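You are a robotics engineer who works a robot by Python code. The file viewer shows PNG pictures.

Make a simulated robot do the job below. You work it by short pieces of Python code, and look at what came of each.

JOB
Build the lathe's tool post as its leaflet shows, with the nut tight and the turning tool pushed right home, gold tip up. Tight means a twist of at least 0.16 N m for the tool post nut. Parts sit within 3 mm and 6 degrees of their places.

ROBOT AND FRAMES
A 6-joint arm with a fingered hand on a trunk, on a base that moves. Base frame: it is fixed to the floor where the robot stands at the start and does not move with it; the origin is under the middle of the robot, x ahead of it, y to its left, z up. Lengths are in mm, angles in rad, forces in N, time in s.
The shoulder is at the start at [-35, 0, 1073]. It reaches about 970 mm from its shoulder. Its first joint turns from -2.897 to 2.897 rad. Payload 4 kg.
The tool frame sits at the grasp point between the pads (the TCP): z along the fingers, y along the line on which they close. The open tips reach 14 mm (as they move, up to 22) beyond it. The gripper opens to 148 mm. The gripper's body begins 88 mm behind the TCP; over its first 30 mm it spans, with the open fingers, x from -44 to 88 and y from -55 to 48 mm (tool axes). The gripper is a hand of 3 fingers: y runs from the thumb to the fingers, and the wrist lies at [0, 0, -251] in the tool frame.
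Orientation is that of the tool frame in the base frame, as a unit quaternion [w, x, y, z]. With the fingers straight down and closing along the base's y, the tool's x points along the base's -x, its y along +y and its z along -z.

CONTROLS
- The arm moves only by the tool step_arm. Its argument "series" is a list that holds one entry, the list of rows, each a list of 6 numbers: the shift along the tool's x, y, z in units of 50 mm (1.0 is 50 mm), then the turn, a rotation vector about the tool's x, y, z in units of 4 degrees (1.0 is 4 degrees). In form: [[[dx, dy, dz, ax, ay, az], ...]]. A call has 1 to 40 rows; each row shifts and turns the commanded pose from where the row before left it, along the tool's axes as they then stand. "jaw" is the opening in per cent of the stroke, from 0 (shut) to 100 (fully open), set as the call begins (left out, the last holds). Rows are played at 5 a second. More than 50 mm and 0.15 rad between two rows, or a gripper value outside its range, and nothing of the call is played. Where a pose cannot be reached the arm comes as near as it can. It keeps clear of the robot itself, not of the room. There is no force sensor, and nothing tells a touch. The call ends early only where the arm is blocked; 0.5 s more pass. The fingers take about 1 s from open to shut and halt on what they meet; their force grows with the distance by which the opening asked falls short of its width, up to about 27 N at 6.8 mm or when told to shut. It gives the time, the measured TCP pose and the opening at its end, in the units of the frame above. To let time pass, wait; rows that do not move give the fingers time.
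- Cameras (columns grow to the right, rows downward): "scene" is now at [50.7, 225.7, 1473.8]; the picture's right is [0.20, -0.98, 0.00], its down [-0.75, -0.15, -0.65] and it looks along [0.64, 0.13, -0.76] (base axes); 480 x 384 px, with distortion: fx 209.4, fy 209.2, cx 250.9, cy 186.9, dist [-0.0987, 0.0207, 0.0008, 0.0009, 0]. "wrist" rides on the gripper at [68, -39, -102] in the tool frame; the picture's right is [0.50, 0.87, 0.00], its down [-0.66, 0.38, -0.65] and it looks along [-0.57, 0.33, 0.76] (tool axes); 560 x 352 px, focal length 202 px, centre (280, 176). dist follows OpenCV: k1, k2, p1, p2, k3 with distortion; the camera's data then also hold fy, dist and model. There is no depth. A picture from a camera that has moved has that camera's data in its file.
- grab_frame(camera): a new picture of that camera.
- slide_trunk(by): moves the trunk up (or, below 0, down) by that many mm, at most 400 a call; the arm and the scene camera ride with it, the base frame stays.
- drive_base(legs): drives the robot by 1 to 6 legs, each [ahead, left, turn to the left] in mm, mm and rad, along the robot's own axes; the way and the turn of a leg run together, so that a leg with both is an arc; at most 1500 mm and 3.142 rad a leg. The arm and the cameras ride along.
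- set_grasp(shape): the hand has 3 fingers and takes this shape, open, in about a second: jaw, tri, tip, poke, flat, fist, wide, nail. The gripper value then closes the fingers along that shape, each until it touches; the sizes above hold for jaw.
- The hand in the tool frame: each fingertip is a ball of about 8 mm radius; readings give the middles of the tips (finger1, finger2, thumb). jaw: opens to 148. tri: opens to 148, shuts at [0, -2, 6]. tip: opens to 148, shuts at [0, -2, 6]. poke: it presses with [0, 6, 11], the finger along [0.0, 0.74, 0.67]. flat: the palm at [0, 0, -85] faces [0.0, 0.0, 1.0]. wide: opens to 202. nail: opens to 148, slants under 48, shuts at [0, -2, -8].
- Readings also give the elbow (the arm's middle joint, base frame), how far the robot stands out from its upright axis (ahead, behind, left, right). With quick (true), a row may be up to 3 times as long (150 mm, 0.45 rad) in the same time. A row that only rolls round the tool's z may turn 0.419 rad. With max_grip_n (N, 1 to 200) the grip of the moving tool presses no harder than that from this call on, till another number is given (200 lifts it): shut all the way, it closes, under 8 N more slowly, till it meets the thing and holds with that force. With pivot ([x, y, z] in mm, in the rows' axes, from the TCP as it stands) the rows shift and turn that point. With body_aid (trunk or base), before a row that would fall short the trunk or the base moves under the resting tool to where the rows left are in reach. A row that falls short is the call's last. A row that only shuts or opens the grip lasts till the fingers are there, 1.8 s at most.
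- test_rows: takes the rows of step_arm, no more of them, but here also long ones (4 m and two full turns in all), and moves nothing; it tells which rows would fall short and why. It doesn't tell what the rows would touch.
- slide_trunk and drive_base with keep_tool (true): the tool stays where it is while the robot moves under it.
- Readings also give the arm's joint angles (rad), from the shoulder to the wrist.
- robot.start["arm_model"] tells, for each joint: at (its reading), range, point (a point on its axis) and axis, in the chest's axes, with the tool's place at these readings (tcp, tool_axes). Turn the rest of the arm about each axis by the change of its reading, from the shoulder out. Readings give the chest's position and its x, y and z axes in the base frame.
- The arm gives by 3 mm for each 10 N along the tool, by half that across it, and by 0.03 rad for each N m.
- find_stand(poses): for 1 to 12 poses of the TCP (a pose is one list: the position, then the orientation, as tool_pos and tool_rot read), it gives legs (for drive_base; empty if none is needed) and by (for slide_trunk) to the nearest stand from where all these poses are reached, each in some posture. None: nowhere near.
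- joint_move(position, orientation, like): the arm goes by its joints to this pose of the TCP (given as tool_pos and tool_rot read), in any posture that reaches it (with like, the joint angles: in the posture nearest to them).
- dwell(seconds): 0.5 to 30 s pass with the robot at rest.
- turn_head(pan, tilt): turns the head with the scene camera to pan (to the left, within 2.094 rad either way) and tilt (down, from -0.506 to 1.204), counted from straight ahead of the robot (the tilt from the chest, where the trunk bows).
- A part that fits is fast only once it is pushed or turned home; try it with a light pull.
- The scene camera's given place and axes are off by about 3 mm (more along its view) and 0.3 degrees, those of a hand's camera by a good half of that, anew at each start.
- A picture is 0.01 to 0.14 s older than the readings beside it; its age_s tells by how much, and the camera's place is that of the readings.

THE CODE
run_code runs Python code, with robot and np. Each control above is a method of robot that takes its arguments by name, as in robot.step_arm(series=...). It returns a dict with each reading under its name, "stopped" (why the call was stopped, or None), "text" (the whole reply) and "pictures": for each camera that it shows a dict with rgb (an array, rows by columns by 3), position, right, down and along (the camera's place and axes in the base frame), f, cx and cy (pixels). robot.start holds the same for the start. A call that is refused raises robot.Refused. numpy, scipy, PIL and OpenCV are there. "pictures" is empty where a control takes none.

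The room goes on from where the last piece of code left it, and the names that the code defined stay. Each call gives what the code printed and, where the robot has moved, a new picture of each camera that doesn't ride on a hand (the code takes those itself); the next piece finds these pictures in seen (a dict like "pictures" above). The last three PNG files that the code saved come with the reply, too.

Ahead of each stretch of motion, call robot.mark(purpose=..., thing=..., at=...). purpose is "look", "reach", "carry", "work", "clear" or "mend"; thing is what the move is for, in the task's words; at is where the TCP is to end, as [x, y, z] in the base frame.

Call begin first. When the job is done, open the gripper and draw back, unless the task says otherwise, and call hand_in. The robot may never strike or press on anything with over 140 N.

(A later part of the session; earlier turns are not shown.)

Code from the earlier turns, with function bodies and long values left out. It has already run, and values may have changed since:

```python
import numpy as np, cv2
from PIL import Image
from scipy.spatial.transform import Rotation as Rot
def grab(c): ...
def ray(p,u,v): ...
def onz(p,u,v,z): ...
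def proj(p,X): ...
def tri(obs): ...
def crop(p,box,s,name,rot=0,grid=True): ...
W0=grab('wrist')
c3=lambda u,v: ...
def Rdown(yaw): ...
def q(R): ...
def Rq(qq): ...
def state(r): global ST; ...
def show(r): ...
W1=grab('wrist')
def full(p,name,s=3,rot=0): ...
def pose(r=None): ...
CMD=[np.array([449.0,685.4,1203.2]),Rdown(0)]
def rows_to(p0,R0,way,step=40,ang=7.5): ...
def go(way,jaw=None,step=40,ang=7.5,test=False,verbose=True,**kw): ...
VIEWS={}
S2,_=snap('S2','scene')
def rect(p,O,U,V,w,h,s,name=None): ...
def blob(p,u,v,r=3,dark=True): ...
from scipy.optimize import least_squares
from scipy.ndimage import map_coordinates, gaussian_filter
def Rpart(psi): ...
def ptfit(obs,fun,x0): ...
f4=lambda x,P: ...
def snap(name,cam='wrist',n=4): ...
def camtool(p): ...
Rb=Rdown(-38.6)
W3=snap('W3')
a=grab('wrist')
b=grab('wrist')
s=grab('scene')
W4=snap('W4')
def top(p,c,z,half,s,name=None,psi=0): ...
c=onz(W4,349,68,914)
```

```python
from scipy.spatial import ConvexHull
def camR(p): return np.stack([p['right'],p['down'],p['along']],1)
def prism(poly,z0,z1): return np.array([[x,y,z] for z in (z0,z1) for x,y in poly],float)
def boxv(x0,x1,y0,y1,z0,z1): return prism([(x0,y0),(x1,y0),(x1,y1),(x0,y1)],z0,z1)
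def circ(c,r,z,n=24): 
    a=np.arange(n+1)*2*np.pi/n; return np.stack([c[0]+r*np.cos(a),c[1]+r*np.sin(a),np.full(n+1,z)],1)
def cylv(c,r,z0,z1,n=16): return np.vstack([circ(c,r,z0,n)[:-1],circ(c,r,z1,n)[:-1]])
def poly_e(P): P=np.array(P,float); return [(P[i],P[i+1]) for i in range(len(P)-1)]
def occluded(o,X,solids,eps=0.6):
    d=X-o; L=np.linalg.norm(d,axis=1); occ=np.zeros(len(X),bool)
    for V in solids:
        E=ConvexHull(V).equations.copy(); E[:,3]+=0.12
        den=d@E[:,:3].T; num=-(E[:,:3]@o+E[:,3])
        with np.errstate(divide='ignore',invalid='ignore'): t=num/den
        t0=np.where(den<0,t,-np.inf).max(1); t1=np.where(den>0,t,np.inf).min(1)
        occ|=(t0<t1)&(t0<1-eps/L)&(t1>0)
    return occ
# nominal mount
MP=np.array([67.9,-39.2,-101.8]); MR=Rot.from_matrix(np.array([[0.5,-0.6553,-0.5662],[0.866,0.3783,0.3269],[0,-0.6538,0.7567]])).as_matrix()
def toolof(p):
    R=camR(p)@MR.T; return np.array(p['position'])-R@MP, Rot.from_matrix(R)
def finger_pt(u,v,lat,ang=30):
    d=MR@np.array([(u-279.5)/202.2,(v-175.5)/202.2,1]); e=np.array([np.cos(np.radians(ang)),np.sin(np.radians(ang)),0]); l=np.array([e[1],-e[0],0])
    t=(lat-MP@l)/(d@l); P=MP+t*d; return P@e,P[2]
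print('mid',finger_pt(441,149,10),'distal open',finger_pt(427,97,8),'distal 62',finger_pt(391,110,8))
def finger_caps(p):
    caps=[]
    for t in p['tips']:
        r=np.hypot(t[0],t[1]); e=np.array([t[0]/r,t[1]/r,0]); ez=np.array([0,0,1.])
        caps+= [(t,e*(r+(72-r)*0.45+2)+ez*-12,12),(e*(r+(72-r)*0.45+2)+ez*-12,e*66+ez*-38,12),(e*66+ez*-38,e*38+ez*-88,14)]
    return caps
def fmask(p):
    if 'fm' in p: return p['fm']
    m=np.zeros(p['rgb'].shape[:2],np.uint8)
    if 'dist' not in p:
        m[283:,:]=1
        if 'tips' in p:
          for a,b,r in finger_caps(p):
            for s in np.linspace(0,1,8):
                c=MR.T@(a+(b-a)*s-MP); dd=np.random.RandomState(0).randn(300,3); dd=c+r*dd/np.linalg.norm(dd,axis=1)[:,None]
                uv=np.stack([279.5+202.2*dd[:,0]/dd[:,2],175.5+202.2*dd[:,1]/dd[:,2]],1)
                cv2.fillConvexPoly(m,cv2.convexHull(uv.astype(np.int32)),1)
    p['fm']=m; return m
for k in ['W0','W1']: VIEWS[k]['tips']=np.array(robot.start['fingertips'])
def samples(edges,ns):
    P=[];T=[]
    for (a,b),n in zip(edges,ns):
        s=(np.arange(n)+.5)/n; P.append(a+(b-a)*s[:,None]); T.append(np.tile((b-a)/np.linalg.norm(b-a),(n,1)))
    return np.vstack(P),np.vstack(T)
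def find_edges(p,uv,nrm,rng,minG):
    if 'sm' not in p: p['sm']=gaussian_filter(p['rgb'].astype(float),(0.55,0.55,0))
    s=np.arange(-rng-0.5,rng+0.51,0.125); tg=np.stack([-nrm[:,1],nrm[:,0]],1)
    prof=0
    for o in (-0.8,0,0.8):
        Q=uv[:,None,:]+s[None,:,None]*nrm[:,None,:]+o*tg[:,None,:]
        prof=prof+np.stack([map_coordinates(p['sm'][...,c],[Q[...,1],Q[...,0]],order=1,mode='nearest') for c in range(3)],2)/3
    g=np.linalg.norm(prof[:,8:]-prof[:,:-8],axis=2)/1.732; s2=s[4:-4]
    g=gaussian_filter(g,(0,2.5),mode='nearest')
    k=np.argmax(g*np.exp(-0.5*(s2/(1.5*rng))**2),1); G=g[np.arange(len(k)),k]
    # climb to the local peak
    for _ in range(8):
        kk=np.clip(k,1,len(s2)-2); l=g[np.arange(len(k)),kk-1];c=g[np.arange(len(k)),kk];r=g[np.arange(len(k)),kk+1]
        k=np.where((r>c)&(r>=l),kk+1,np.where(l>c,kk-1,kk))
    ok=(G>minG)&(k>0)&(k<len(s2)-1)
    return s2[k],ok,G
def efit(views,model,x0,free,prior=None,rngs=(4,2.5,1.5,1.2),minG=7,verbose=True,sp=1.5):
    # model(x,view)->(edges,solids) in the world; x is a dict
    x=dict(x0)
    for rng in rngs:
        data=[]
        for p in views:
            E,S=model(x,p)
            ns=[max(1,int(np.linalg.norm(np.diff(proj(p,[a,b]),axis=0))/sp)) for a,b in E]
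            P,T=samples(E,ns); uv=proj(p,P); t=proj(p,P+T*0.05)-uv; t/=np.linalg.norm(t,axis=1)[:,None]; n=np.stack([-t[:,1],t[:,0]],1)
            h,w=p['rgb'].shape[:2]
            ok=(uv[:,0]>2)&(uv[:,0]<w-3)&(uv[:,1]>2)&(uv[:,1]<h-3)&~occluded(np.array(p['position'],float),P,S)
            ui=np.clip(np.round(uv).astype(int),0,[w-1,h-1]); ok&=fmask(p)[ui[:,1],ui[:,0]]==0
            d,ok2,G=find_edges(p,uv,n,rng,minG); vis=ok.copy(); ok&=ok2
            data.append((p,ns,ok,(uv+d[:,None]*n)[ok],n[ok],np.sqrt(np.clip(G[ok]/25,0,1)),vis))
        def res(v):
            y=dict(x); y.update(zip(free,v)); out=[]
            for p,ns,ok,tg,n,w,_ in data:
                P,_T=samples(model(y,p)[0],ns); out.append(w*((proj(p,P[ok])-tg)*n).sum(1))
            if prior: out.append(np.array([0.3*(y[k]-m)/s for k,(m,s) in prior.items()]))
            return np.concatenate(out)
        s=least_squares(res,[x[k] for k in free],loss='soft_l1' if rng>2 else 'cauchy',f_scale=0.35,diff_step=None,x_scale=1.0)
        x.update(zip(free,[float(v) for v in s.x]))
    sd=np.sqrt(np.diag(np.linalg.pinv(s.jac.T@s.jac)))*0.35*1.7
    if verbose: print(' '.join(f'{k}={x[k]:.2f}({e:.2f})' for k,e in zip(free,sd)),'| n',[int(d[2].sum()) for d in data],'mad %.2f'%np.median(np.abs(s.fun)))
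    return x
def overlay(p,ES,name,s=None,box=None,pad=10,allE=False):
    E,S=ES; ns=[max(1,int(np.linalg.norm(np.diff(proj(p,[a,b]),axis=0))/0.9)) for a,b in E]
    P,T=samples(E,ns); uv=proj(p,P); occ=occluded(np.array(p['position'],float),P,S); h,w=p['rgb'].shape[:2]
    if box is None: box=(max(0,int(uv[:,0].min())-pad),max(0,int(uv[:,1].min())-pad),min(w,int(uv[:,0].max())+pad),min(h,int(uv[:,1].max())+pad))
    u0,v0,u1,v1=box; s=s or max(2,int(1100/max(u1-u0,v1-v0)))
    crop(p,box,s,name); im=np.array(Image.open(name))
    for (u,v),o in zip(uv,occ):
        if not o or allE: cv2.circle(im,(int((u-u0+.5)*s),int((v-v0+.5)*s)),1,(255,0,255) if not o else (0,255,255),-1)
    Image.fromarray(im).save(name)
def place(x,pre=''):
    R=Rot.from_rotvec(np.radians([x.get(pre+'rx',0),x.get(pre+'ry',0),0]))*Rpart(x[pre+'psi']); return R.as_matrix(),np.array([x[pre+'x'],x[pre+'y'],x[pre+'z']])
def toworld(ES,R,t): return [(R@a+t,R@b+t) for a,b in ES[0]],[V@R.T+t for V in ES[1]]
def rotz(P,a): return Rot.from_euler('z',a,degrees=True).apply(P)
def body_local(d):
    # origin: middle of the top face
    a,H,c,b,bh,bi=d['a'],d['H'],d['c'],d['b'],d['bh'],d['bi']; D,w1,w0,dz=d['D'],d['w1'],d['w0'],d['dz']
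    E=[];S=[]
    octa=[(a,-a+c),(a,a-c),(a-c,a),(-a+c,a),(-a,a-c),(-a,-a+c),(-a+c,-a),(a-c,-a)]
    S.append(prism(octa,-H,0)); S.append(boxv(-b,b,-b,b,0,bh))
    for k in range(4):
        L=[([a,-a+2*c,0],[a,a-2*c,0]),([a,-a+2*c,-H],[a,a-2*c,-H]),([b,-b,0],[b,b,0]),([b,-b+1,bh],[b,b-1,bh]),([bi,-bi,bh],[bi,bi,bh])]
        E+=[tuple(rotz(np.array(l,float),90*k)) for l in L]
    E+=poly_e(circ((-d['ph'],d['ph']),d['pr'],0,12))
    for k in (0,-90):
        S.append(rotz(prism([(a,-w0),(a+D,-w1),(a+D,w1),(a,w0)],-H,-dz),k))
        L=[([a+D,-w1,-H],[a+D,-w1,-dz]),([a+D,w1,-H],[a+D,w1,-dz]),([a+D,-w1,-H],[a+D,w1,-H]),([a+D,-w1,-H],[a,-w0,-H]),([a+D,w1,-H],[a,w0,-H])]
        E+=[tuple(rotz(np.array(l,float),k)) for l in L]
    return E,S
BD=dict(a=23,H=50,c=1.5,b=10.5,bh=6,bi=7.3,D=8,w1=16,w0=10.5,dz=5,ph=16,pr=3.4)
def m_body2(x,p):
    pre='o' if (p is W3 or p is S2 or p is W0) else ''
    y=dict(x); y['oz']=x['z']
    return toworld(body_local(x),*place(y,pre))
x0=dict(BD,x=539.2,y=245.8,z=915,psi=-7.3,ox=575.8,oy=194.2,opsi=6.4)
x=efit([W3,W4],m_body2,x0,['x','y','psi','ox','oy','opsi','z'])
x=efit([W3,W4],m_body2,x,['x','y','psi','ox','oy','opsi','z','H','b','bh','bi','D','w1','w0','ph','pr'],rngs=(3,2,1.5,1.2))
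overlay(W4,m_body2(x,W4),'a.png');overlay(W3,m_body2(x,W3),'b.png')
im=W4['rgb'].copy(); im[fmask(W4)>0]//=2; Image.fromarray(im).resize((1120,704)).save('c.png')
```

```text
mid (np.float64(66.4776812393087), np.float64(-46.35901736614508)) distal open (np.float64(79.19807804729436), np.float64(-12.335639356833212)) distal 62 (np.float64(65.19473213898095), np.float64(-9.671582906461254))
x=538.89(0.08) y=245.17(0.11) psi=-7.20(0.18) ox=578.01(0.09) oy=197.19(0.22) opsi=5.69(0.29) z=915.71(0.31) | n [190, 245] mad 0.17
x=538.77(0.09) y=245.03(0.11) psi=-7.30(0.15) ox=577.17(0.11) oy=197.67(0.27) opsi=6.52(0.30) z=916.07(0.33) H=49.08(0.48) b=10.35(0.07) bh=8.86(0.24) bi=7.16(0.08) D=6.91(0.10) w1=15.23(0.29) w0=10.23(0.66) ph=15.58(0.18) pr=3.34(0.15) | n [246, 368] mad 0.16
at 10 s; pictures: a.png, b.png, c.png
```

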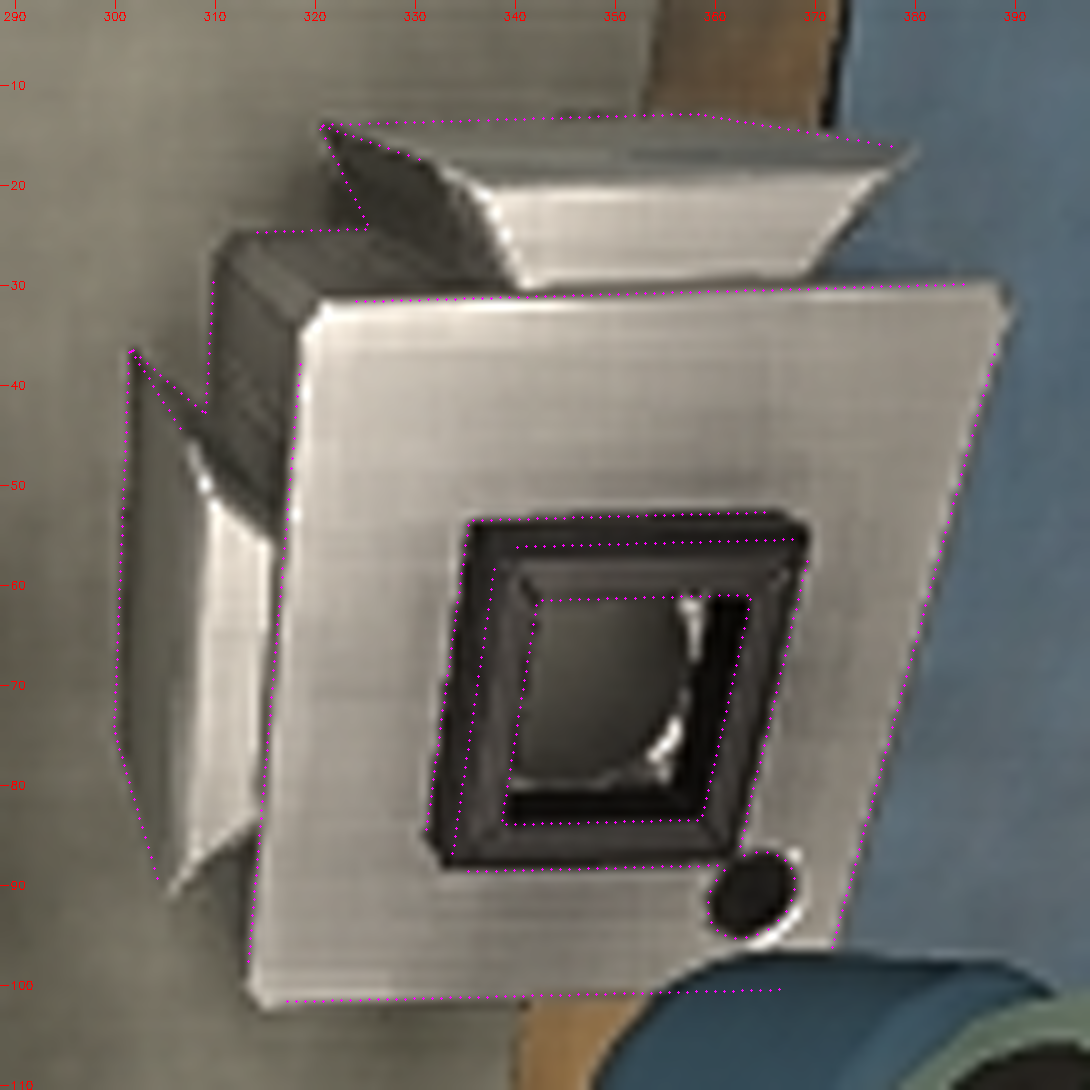

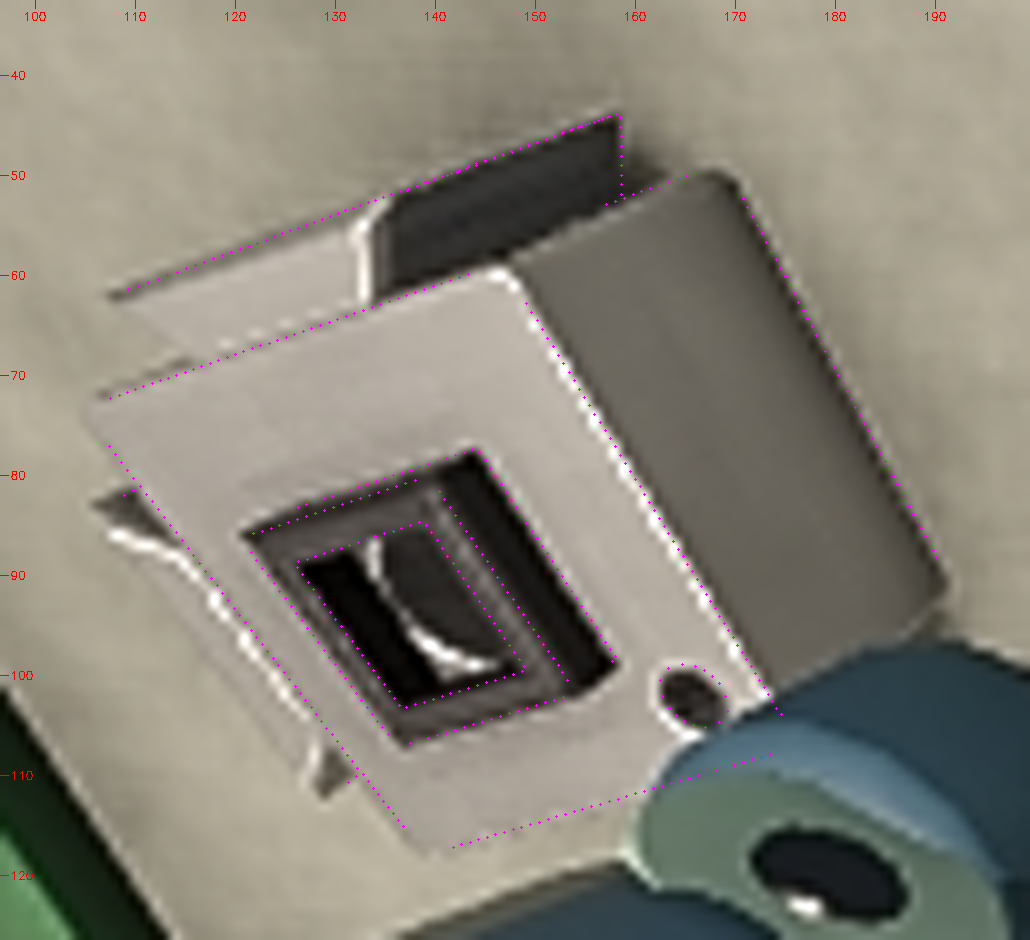

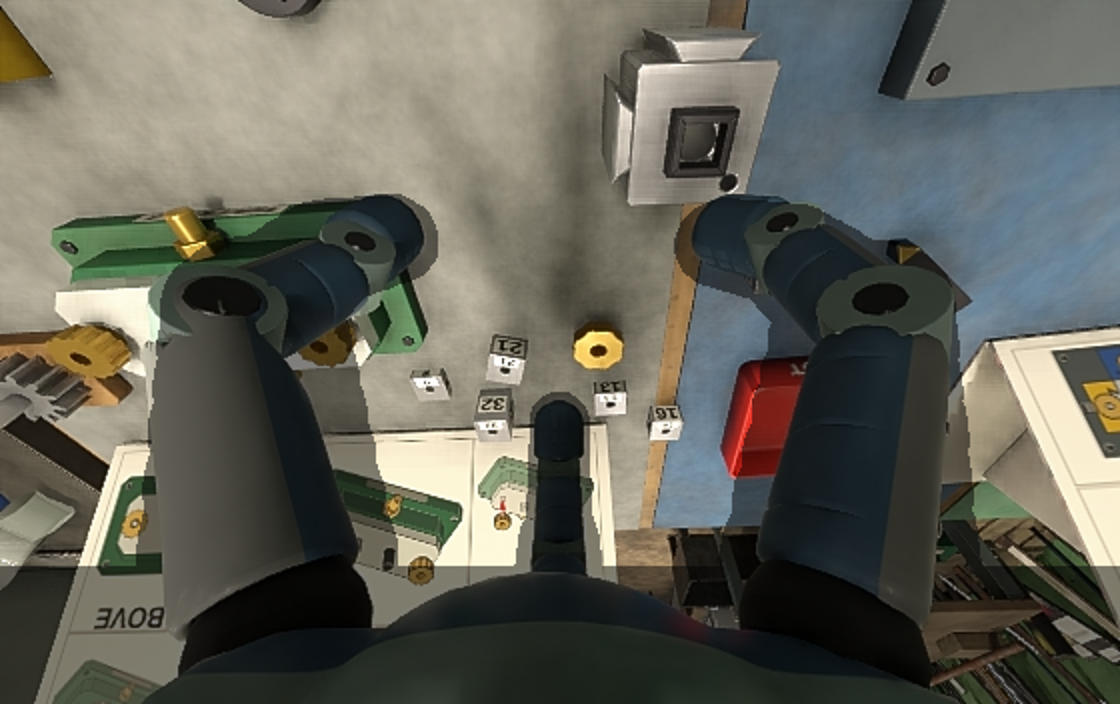

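```python
BD.update({k:x[k] for k in ['b','bh','bi','D','w1','w0','ph','pr']}); XB=dict(x)
def rel(p,pos,R):
    tp,tR=toolof(p); return p['cmd'][0]+np.array(pos,float)-tp, R*tR.inv()*p['cmd'][1]
tp,tR=toolof(W4); print(tp-W4['cmd'][0],np.degrees((tR*W4['cmd'][1].inv()).as_rotvec()).round(2).tolist())
az=np.radians(-135+x['psi']); g=np.array([x['x']+4.3*np.cos(az),x['y']+4.3*np.sin(az),902])
Rg=Rdown(-45+x['psi'])
robot.mark(purpose='reach',thing='tool post body',at=[float(v) for v in g])
go([rel(W4,g+[0,0,50],Rg),(*rel(W4,g,Rg),25)])
W5=snap('W5')
def m_body(x,p): return toworld(body_local(x),*place(x))
XB5=efit([W5],m_body,XB,['x','y','z','psi'],rngs=(6,4,2.5,1.5,1.2))
print(toolof(W5)[0],g)
overlay(W5,m_body(XB5,W5),'a.png',box=(130,40,430,280))
```

```text
[-1.5 -0.5  0.7] [0.21, -0.17, -0.02]
t 11.5 pos [536.7 242.7 902. ] err [-0.1 -0.2  0.7] rot err deg [0.0, -0.01, 0.17] w 91.2 j [0.501, 0.199, 0.0, 2.171, 0.131, 0.628, -1.262]
x=541.89(0.24) y=245.52(0.10) z=909.61(0.38) psi=-5.52(0.43) | n [88] mad 0.12
[537.  241.7 902.7] [535.4 242.4 902. ]
at 12 s; pictures: scene, a.png
```

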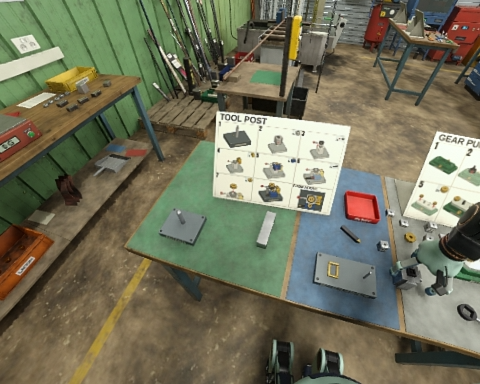

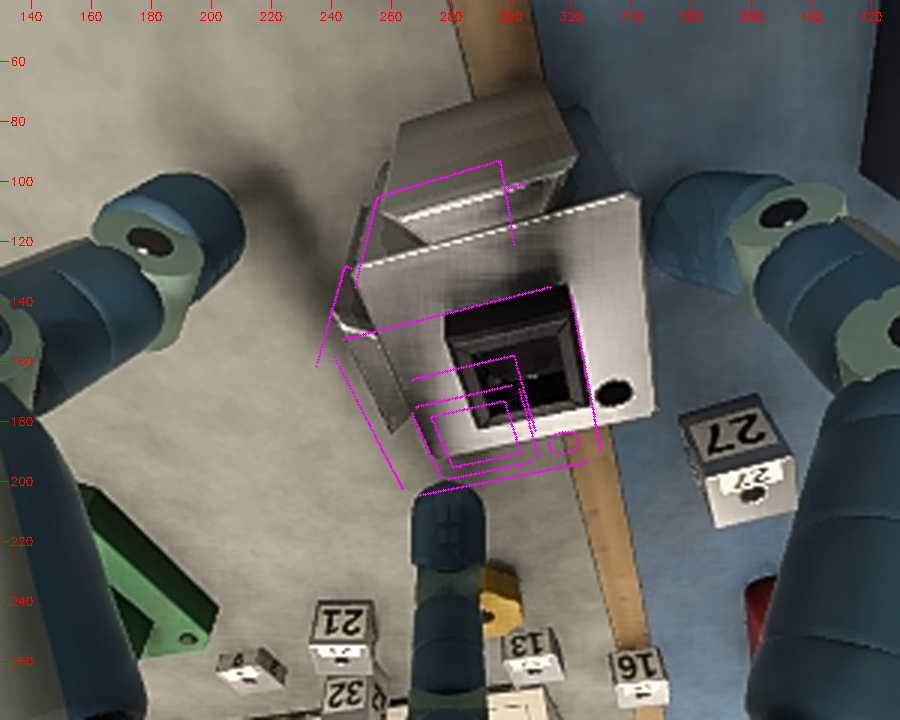

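```python
state(robot.dwell(seconds=0.5))
W6=snap('W6')
print(np.abs(W6['rgb'][60:200,240:350].astype(float)/W6['rgb'].mean()-W5['rgb'][60:200,240:350]/W5['rgb'].mean()).max())
obs=[(W6,[-15.6,15.6,0],(334,170.5)),(W6,[-22.3,22.3,0],(347.5,176.5)),(W6,[-22.3,-22.3,0],(342,104)),(W6,[22.3,-22.3,0],(247.5,129)),(W6,[22.3,22.3,0],(275,193))]
v,r=ptfit(obs,f4,[539,245,916,-7]);print(v,r)
XB6=efit([W6],m_body,dict(XB,x=v[0],y=v[1],z=v[2],psi=v[3]),['x','y','z','psi'])
XB6b=efit([W6],m_body,dict(XB6,rx=0,ry=0),['x','y','z','psi','rx','ry'])
print(toolof(W6)[0])
overlay(W6,m_body(XB6,W6),'a.png',box=(180,50,400,230)); full(W6,'b.png')
```

```text
1.065853719127775
[526.4 259.2 916.2  -6.1] [[ 1.   0.4]
 [ 0.4  0.5]
 [-0.6  0.1]
 [-0.   0.1]
 [-0.6 -1.2]]
x=527.37(0.09) y=258.81(0.06) z=914.84(0.15) psi=-6.13(0.18) | n [378] mad 0.18
x=527.43(0.08) y=258.76(0.05) z=914.74(0.13) psi=-6.25(0.18) rx=-0.47(0.19) ry=-0.15(0.10) | n [365] mad 0.17
[536.8 241.8 902.9]
at 12 s; pictures: scene, a.png, b.png
```

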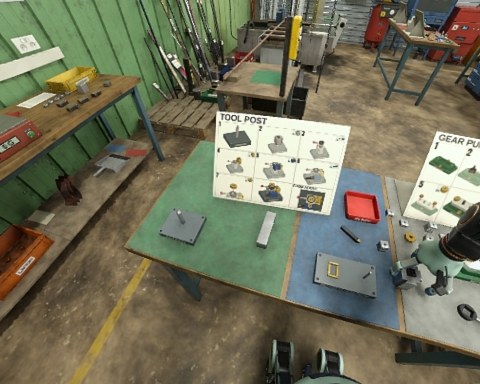

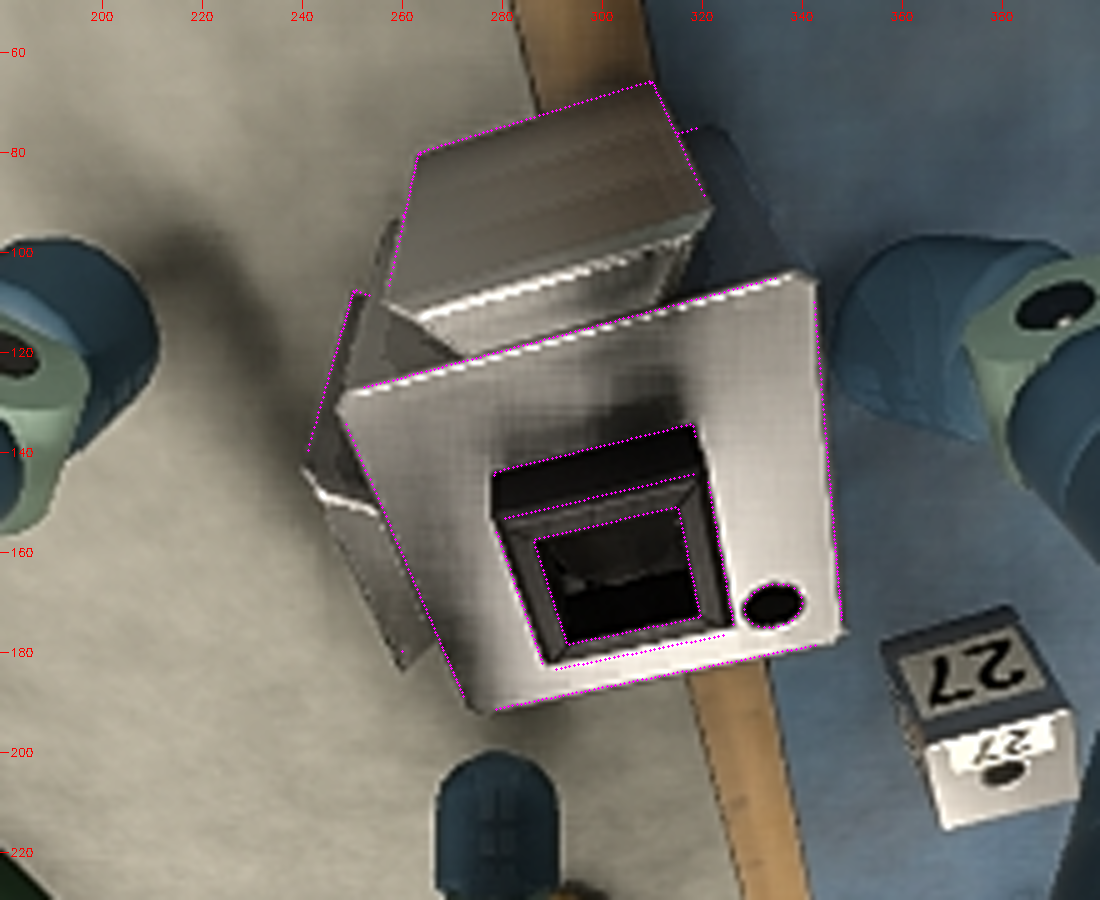

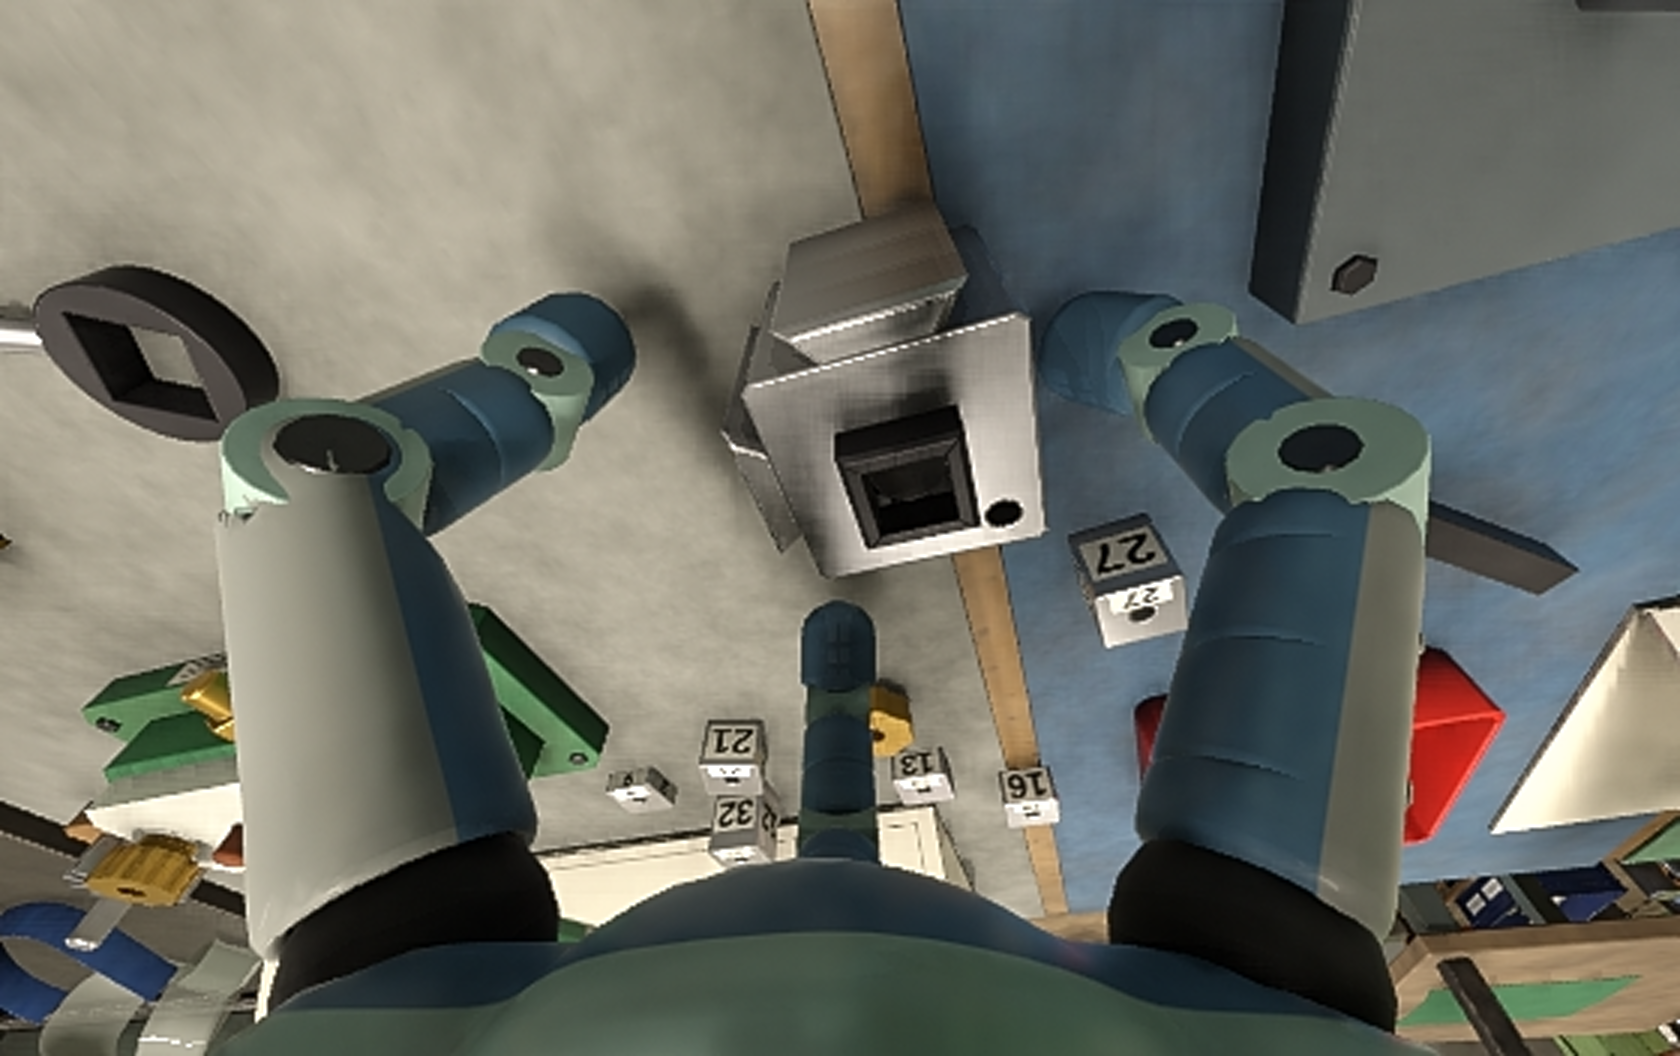

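```python
efit([W5],m_body,XB6,['x','y','z','psi'])
def planeimg(p,z,x0,x1,y0,y1,s):
    uu,vv=np.meshgrid(np.arange(int((y1-y0)*s))/s,np.arange(int((x1-x0)*s))/s)
    X=np.stack([x0+vv.ravel(),y0+uu.ravel(),np.full(uu.size,z)],1)
    dep=(X-np.array(p['position']))@np.array(p['along'])
    m=proj(p,X).astype(np.float32).reshape(*uu.shape,2)
    g=np.log(p['rgb'].astype(np.float32).mean(2)+10)
    im=cv2.remap(g,m[...,0],m[...,1],cv2.INTER_CUBIC)
    ok=cv2.remap((1-cv2.dilate(fmask(p),np.ones((7,7)))).astype(np.uint8),m[...,0],m[...,1],cv2.INTER_NEAREST,borderValue=0)*(dep.reshape(uu.shape)>20)
    dist=np.linalg.norm(X-np.array(p['position']),axis=1).reshape(uu.shape)
    ok=ok*((p['position'][2]-z)/dist>0.45)
    hp=gaussian_filter(im,1.3*s)-gaussian_filter(im,5*s)
    return hp.astype(np.float32),ok,im
def planematch(pa,pb,z,box,s=1.5,w=14,sr=7,st=16):
    A,oa,_=planeimg(pa,z,*box,s);B,ob,_=planeimg(pb,z,*box,s); W=int(w*s);R=int(sr*s); out=[]
    for i in range(W+R,A.shape[0]-W-R,int(st*s)):
        for j in range(W+R,A.shape[1]-W-R,int(st*s)):
            if not oa[i-W-4:i+W+5,j-W-4:j+W+5].all() or not ob[i-W-R:i+W+R+1,j-W-R:j+W+R+1].all(): continue
            T=A[i-W:i+W+1,j-W:j+W+1]
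            if np.abs(T).max()>0.06: continue
            C=cv2.matchTemplate(B[i-W-R:i+W+R+1,j-W-R:j+W+R+1],T,cv2.TM_CCOEFF_NORMED)
            a,b=np.unravel_index(C.argmax(),C.shape)
            if C[a,b]<0.8 or a in(0,2*R) or b in(0,2*R): continue
            da=0.5*(C[a-1,b]-C[a+1,b])/(C[a-1,b]-2*C[a,b]+C[a+1,b]); db=0.5*(C[a,b-1]-C[a,b+1])/(C[a,b-1]-2*C[a,b]+C[a,b+1])
            Xa=[box[0]+i/s,box[2]+j/s,z]; Xb=[box[0]+(i+a+da-R)/s,box[2]+(j+b+db-R)/s,z]
            out.append((proj(pa,Xa)[0],proj(pb,Xb)[0]))
    return out
names=['W0','W1','W3','W4','W6']; MATCH={}
import itertools
for a,b in itertools.combinations(names,2):
    m=planematch(VIEWS[a],VIEWS[b],863,(380,760,-100,700)); print(a,b,len(m))
    if len(m)>3: MATCH[a,b]=m
```

```text
x=527.43(0.10) y=258.76(0.06) z=914.85(0.15) psi=-6.12(0.18) | n [379] mad 0.19
W0 W1 6
W0 W3 6
W0 W4 6
W0 W6 2
W1 W3 5
W1 W4 3
W1 W6 0
W3 W4 5
W3 W6 0
W4 W6 2
at 12 s; pictures: none, as the robot has not moved
```

```python
ims=[]
for k in ['W0','W3','W4','W6']:
    p=VIEWS[k]; im=rect(p,[780,480,863],[0,-1,0],[-1,0,0],480,380,1.6); ims.append(im)
Image.fromarray(np.vstack([np.hstack(ims[:2]),np.hstack(ims[2:])])).save('a.png')
ims=[]
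for k in ['W0','W3','W4','W6']:
    hp,ok,_=planeimg(VIEWS[k],863,400,780,0,480,1.6); ims.append((np.clip(128+hp*3000,0,255)*ok).astype(np.uint8)[::-1,::-1])
Image.fromarray(np.vstack([np.hstack(ims[:2]),np.hstack(ims[2:])])).save('b.png')
```

```text
at 12 s; pictures: a.png, b.png
```

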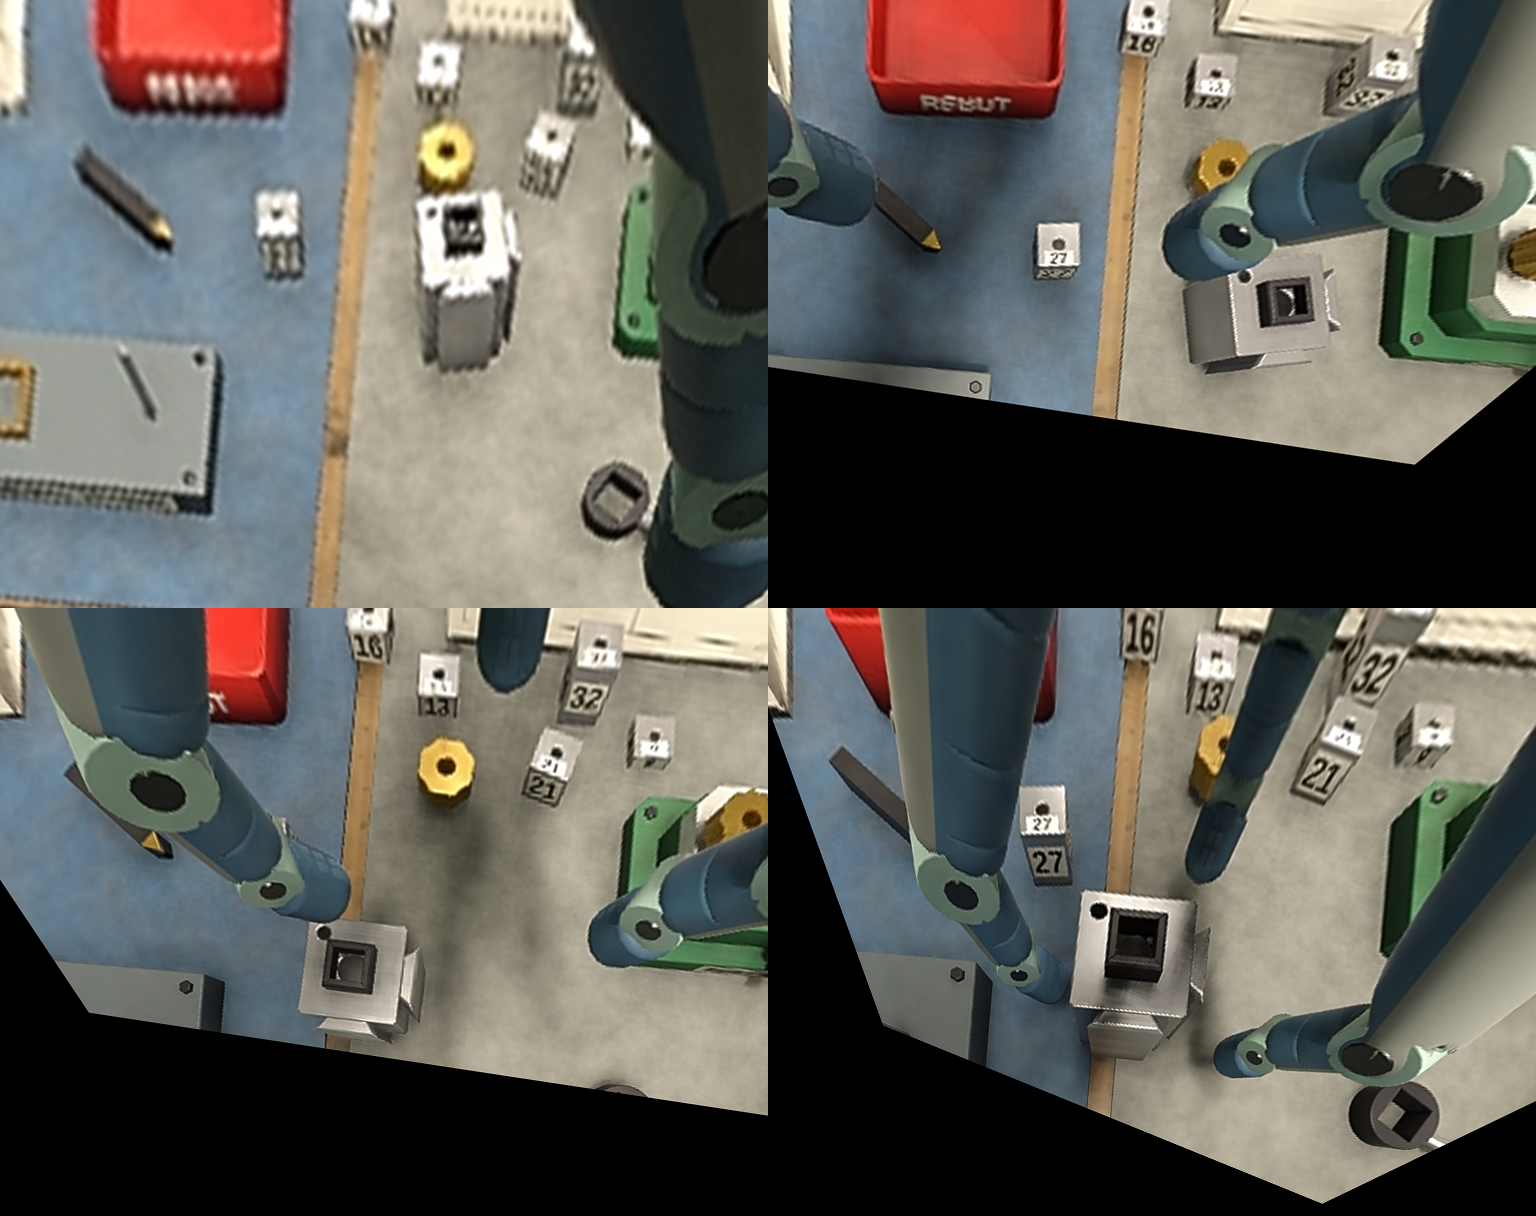

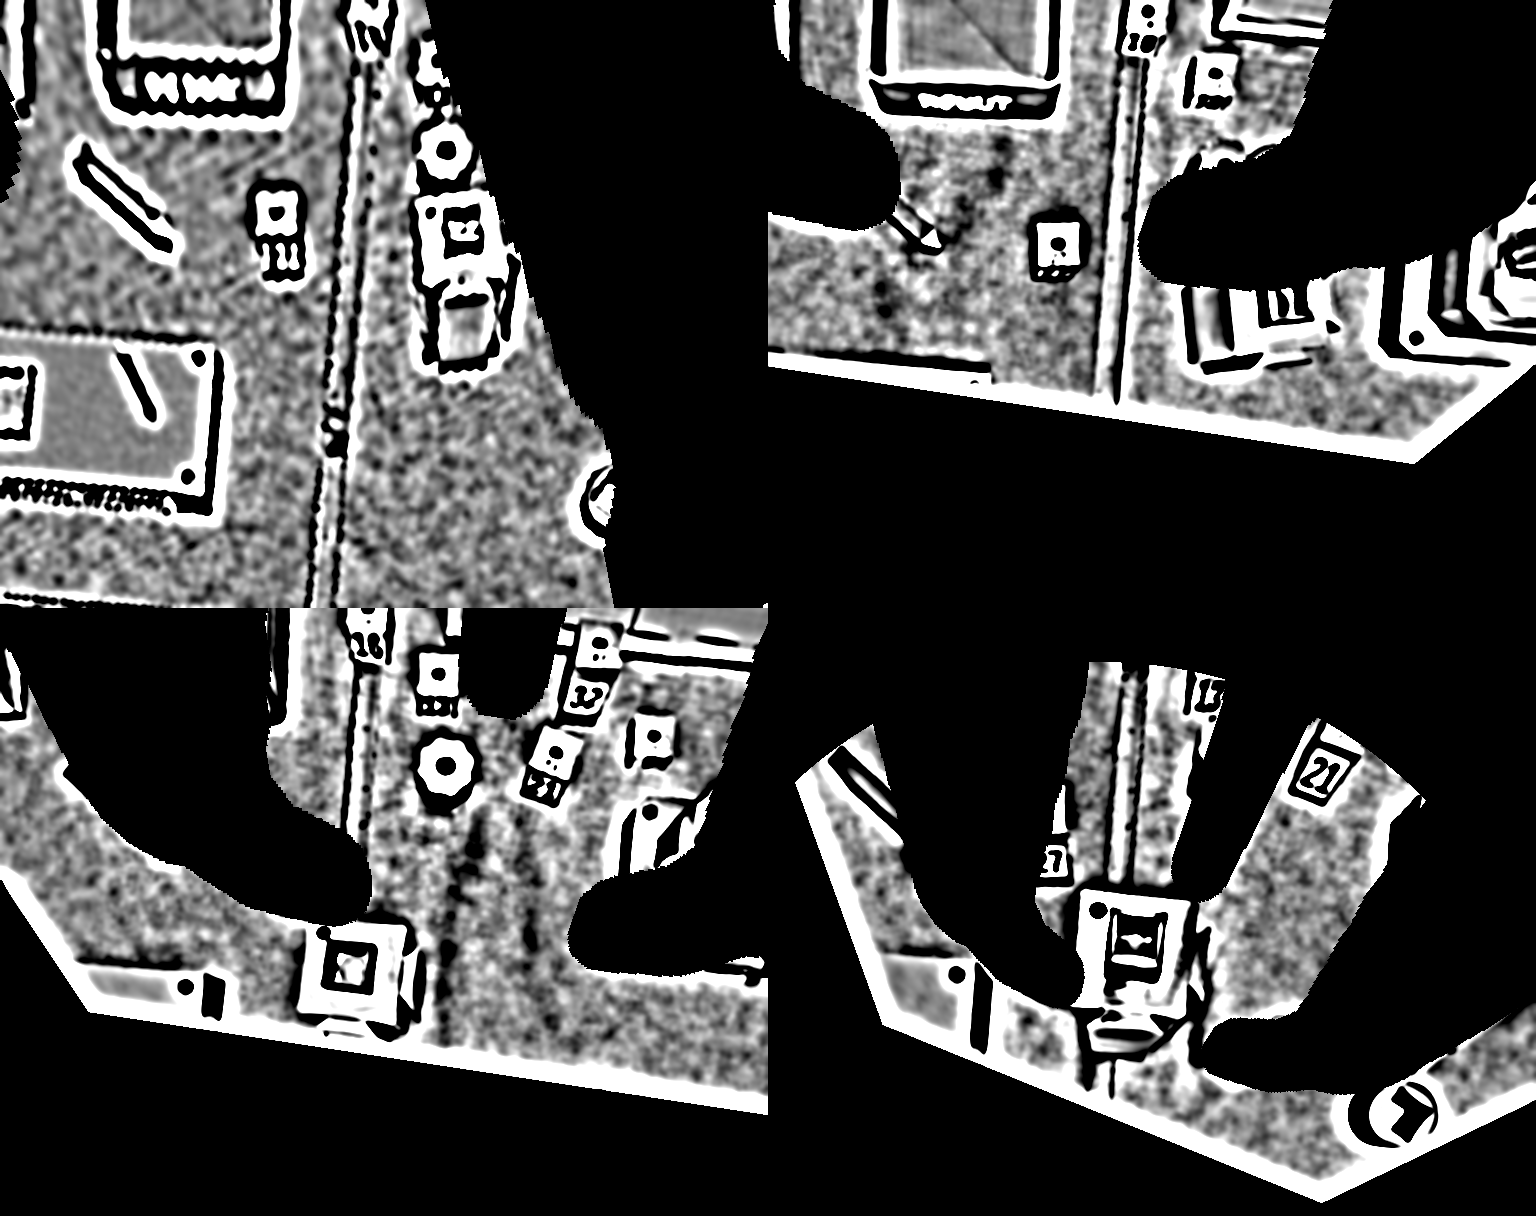

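```python
MATCH={}
for a,b in itertools.combinations(names,2):
    m=planematch(VIEWS[a],VIEWS[b],863,(380,760,-100,700),w=10,sr=4,st=7); print(a,b,len(m),end='; ')
    if len(m)>3: MATCH[a,b]=m
def rp(k,px,py):
    i=['W0','W3','W4','W6'].index(k); px-=768*(i%2); py-=608*(i//2)
    X=[780-(py+.5)/1.6,480-(px+.5)/1.6,863]; return proj(VIEWS[k],X)[0]
PTS={'h27':[('W0',277,213),('W3',1058,244),('W6',1043,809)],'nut':[('W0',446,151),('W4',446,767),('W3',1228,167)],'h13':[('W0',438,62),('W3',1215,74),('W4',438,674)],
'h21':[('W0',553,133),('W4',556,753),('W6',1350,724)],'scr':[('W0',199,358),('W3',975,386),('W4',186,987),('W6',957,974)],'gscr':[('W0',634,320),('W3',1416,339)],'gscr2':[('W4',650,812),('W6',1438,796)],
'h32':[('W3',1392,56),('W4',600,644)],'h16':[('W3',1148,12),('W4',367,609)],'h9':[('W4',654,736),('W6',1428,735)]}
PO={n:[(k,rp(k,a,b)) for k,a,b in o] for n,o in PTS.items()}
PO['h27'].append(('W1',np.array(blob(W1,*c3(94,87),2)))); PO['h16'].append(('W1',np.array(blob(W1,*c3(48,255),2))))
print()
for n,o in PO.items(): print(n,tri([(VIEWS[k],*uv) for k,uv in o]))
def moved(p,m,d):
    pp={k:p[k] for k in ('f','cx','cy')}; R=camR(p); Rt=R@MR.T
    R2=Rot.from_rotvec(np.radians(d[3:6])).as_matrix()@R@Rot.from_rotvec(np.radians(m[3:6])).as_matrix()
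    pp['position']=np.array(p['position'])+Rt@m[:3]+d[:3]; pp['right'],pp['down'],pp['along']=R2.T; return pp
def onzs(p,uv,z):
    d=np.c_[(uv[:,0]-p['cx'])/p['f'],(uv[:,1]-p['cy'])/p['f'],np.ones(len(uv))]@camR(p).T; return p['position']+d*((z-p['position'][2])/d[:,2])[:,None]
pn=list(PO); X0=np.array([tri([(VIEWS[k],*uv) for k,uv in PO[n]])[0] for n in pn])
def ba(v):
    z=v[0];m=v[1:7];D=v[7:7+6*len(names)].reshape(-1,6);X=v[7+6*len(names):].reshape(-1,3)
    C={k:moved(VIEWS[k],m,D[i]) for i,k in enumerate(names)}; out=[m/[1.5,1.5,1.5,.15,.15,.15],(D/[.7,.7,.7,.1,.1,.1]).ravel()]
    for (a,b),mm in MATCH.items():
        A=np.array([t[0] for t in mm]);B=np.array([t[1] for t in mm]); out.append((proj(C[a],onzs(C[b],B,z))-A).ravel()/0.5)
    for n,Xi in zip(pn,X):
        for k,uv in PO[n]: out.append((proj(C[k],Xi)[0]-uv)/0.35)
    return np.concatenate(out)
s=least_squares(ba,np.r_[863,np.zeros(6+6*len(names)),X0.ravel()],loss='soft_l1')
sd=np.sqrt(np.diag(np.linalg.inv(s.jac.T@s.jac)))
print('z',s.x[0],sd[0],'mount',s.x[1:7].round(2).tolist(),sd[1:7].round(2).tolist()); print(s.x[7:7+6*len(names)].reshape(-1,6).round(2).tolist())
print({n:round(X[2]-s.x[0],1) for n,X in zip(pn,s.x[7+6*len(names):].reshape(-1,3))}, np.median(np.abs(s.fun)))
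for i,k in enumerate(names): print(k,moved(VIEWS[k],s.x[1:7],s.x[7+6*i:13+6*i])['position'][2]-s.x[0])
```

```text
W0 W1 60; W0 W3 83; W0 W4 67; W0 W6 41; W1 W3 105; W1 W4 23; W1 W6 7; W3 W4 67; W3 W6 1; W4 W6 62; 
h27 (array([619.7, 302.1, 887.2]), [0.3, 1.5, 1.4, 1.0])
nut (array([666.5, 201.3, 878.9]), [0.4, 0.3, 0.0])
h13 (array([725. , 206.1, 874.7]), [0.5, 0.6, 0.5])
h21 (array([671. , 138.6, 883.8]), [0.5, 0.7, 0.5])
scr (array([538.4, 349.2, 882.6]), [0.1, 0.7, 0.4, 0.6])
gscr (array([566.1,  88.1, 876.7]), [0.5, 0.5])
gscr2 (array([641.9,  82.1, 877.3]), [0.3, 0.3])
h32 (array([720.4, 118.2, 892.7]), [0.2, 0.2])
h16 (array([761.8, 247.2, 875.2]), [0.9, 0.6, 0.5])
h9 (array([695. ,  73. , 866.9]), [0.9, 0.9])
z 862.211841963821 1.6460290036397542 mount [0.6, 0.14, 0.02, -0.05, -0.06, -0.01] [1.02, 1.12, 1.5, 0.08, 0.09, 0.09]
[[-0.13, -0.11, -0.08, 0.02, 0.01, 0.05], [-0.1, -0.12, -0.09, -0.09, -0.01, -0.12], [0.93, -0.2, 0.28, 0.01, -0.01, 0.0], [0.07, 0.5, 0.15, -0.04, -0.04, 0.01], [-0.49, 0.0, -0.26, 0.04, -0.01, 0.01]]
{'h27': np.float64(26.1), 'nut': np.float64(17.0), 'h13': np.float64(12.7), 'h21': np.float64(21.5), 'scr': np.float64(19.8), 'gscr': np.float64(14.2), 'gscr2': np.float64(14.5), 'h32': np.float64(31.3), 'h16': np.float64(15.9), 'h9': np.float64(3.0)} 0.23436265160037806
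W0 442.59599271275135
W1 442.78190125523804
W3 260.5547095095061
W4 215.22273610371474
W6 142.31412025550378
at 12 s; pictures: none, as the robot has not moved
```

```python
ZT=862.2
sc=1.023
BD={k:v*sc for k,v in dict(BD,H=49.1).items()}
cp=np.array(W6['position']); c=cp+sc*(np.array([XB6['x'],XB6['y'],XB6['z']])-cp)
XB6=efit([W6],m_body,dict(BD,x=c[0],y=c[1],z=c[2],psi=XB6['psi']),['x','y','z','psi'])
x=XB6
az=np.radians(-135+x['psi']); g=np.array([x['x']+4.3*np.cos(az),x['y']+4.3*np.sin(az),901])
Rg=Rdown(-45+x['psi'])
robot.mark(purpose='reach',thing='tool post body',at=[float(v) for v in g])
go([(*rel(W6,g,Rg),12)])
def grip(jaw,n=1,**kw):
    r=state(robot.step_arm(series=[[[0,0,0,0,0,0]]*n],jaw=jaw,**kw))
    print('t',r['t'],r['stopped'],'w',r['gripper_width'],'tips',r['fingertips'],'radii',[round(float(np.hypot(t[0],t[1])),1) for t in r['fingertips']],'pos',r['tool_pos']); return r
W7=snap('W7'); x7=efit([W7],m_body,XB6,['x','y','z','psi'])
if np.hypot(x7['x']-x['x'],x7['y']-x['y'])<2.5:
    grip(30)
    W8=snap('W8'); x8=efit([W8],m_body,dict(x7,rx=0,ry=0),['x','y','z','psi','rx','ry'])
    overlay(W8,m_body(x8,W8),'a.png',box=(180,60,400,240)); full(W8,'b.png')
else: full(W7,'b.png')
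```

```text
x=528.81(0.09) y=258.51(0.06) z=912.77(0.15) psi=-6.13(0.18) | n [378] mad 0.18
t 12.8 pos [524.2 256.8 901. ] err [-1.3 -0.1  1.6] rot err deg [-0.17, 0.16, -0.38] w 91.2 j [0.482, 0.169, 0.0, 2.229, 0.131, 0.597, -1.255]
x=527.09(0.13) y=258.70(0.08) z=911.76(0.18) psi=-6.42(0.19) | n [330] mad 0.23
t 14.7 None w 53.3 tips [[28.5, 17.2, 4.6], [-29.6, 18.2, 4.8], [0.3, -32.0, 4.5]] radii [33.3, 34.7, 32.0] pos [524.9, 257.3, 899.0]
x=528.90(0.14) y=259.40(0.07) z=911.84(0.20) psi=-6.83(0.22) rx=-0.46(0.28) ry=-0.13(0.15) | n [250] mad 0.18
at 15 s; pictures: scene, a.png, b.png
```

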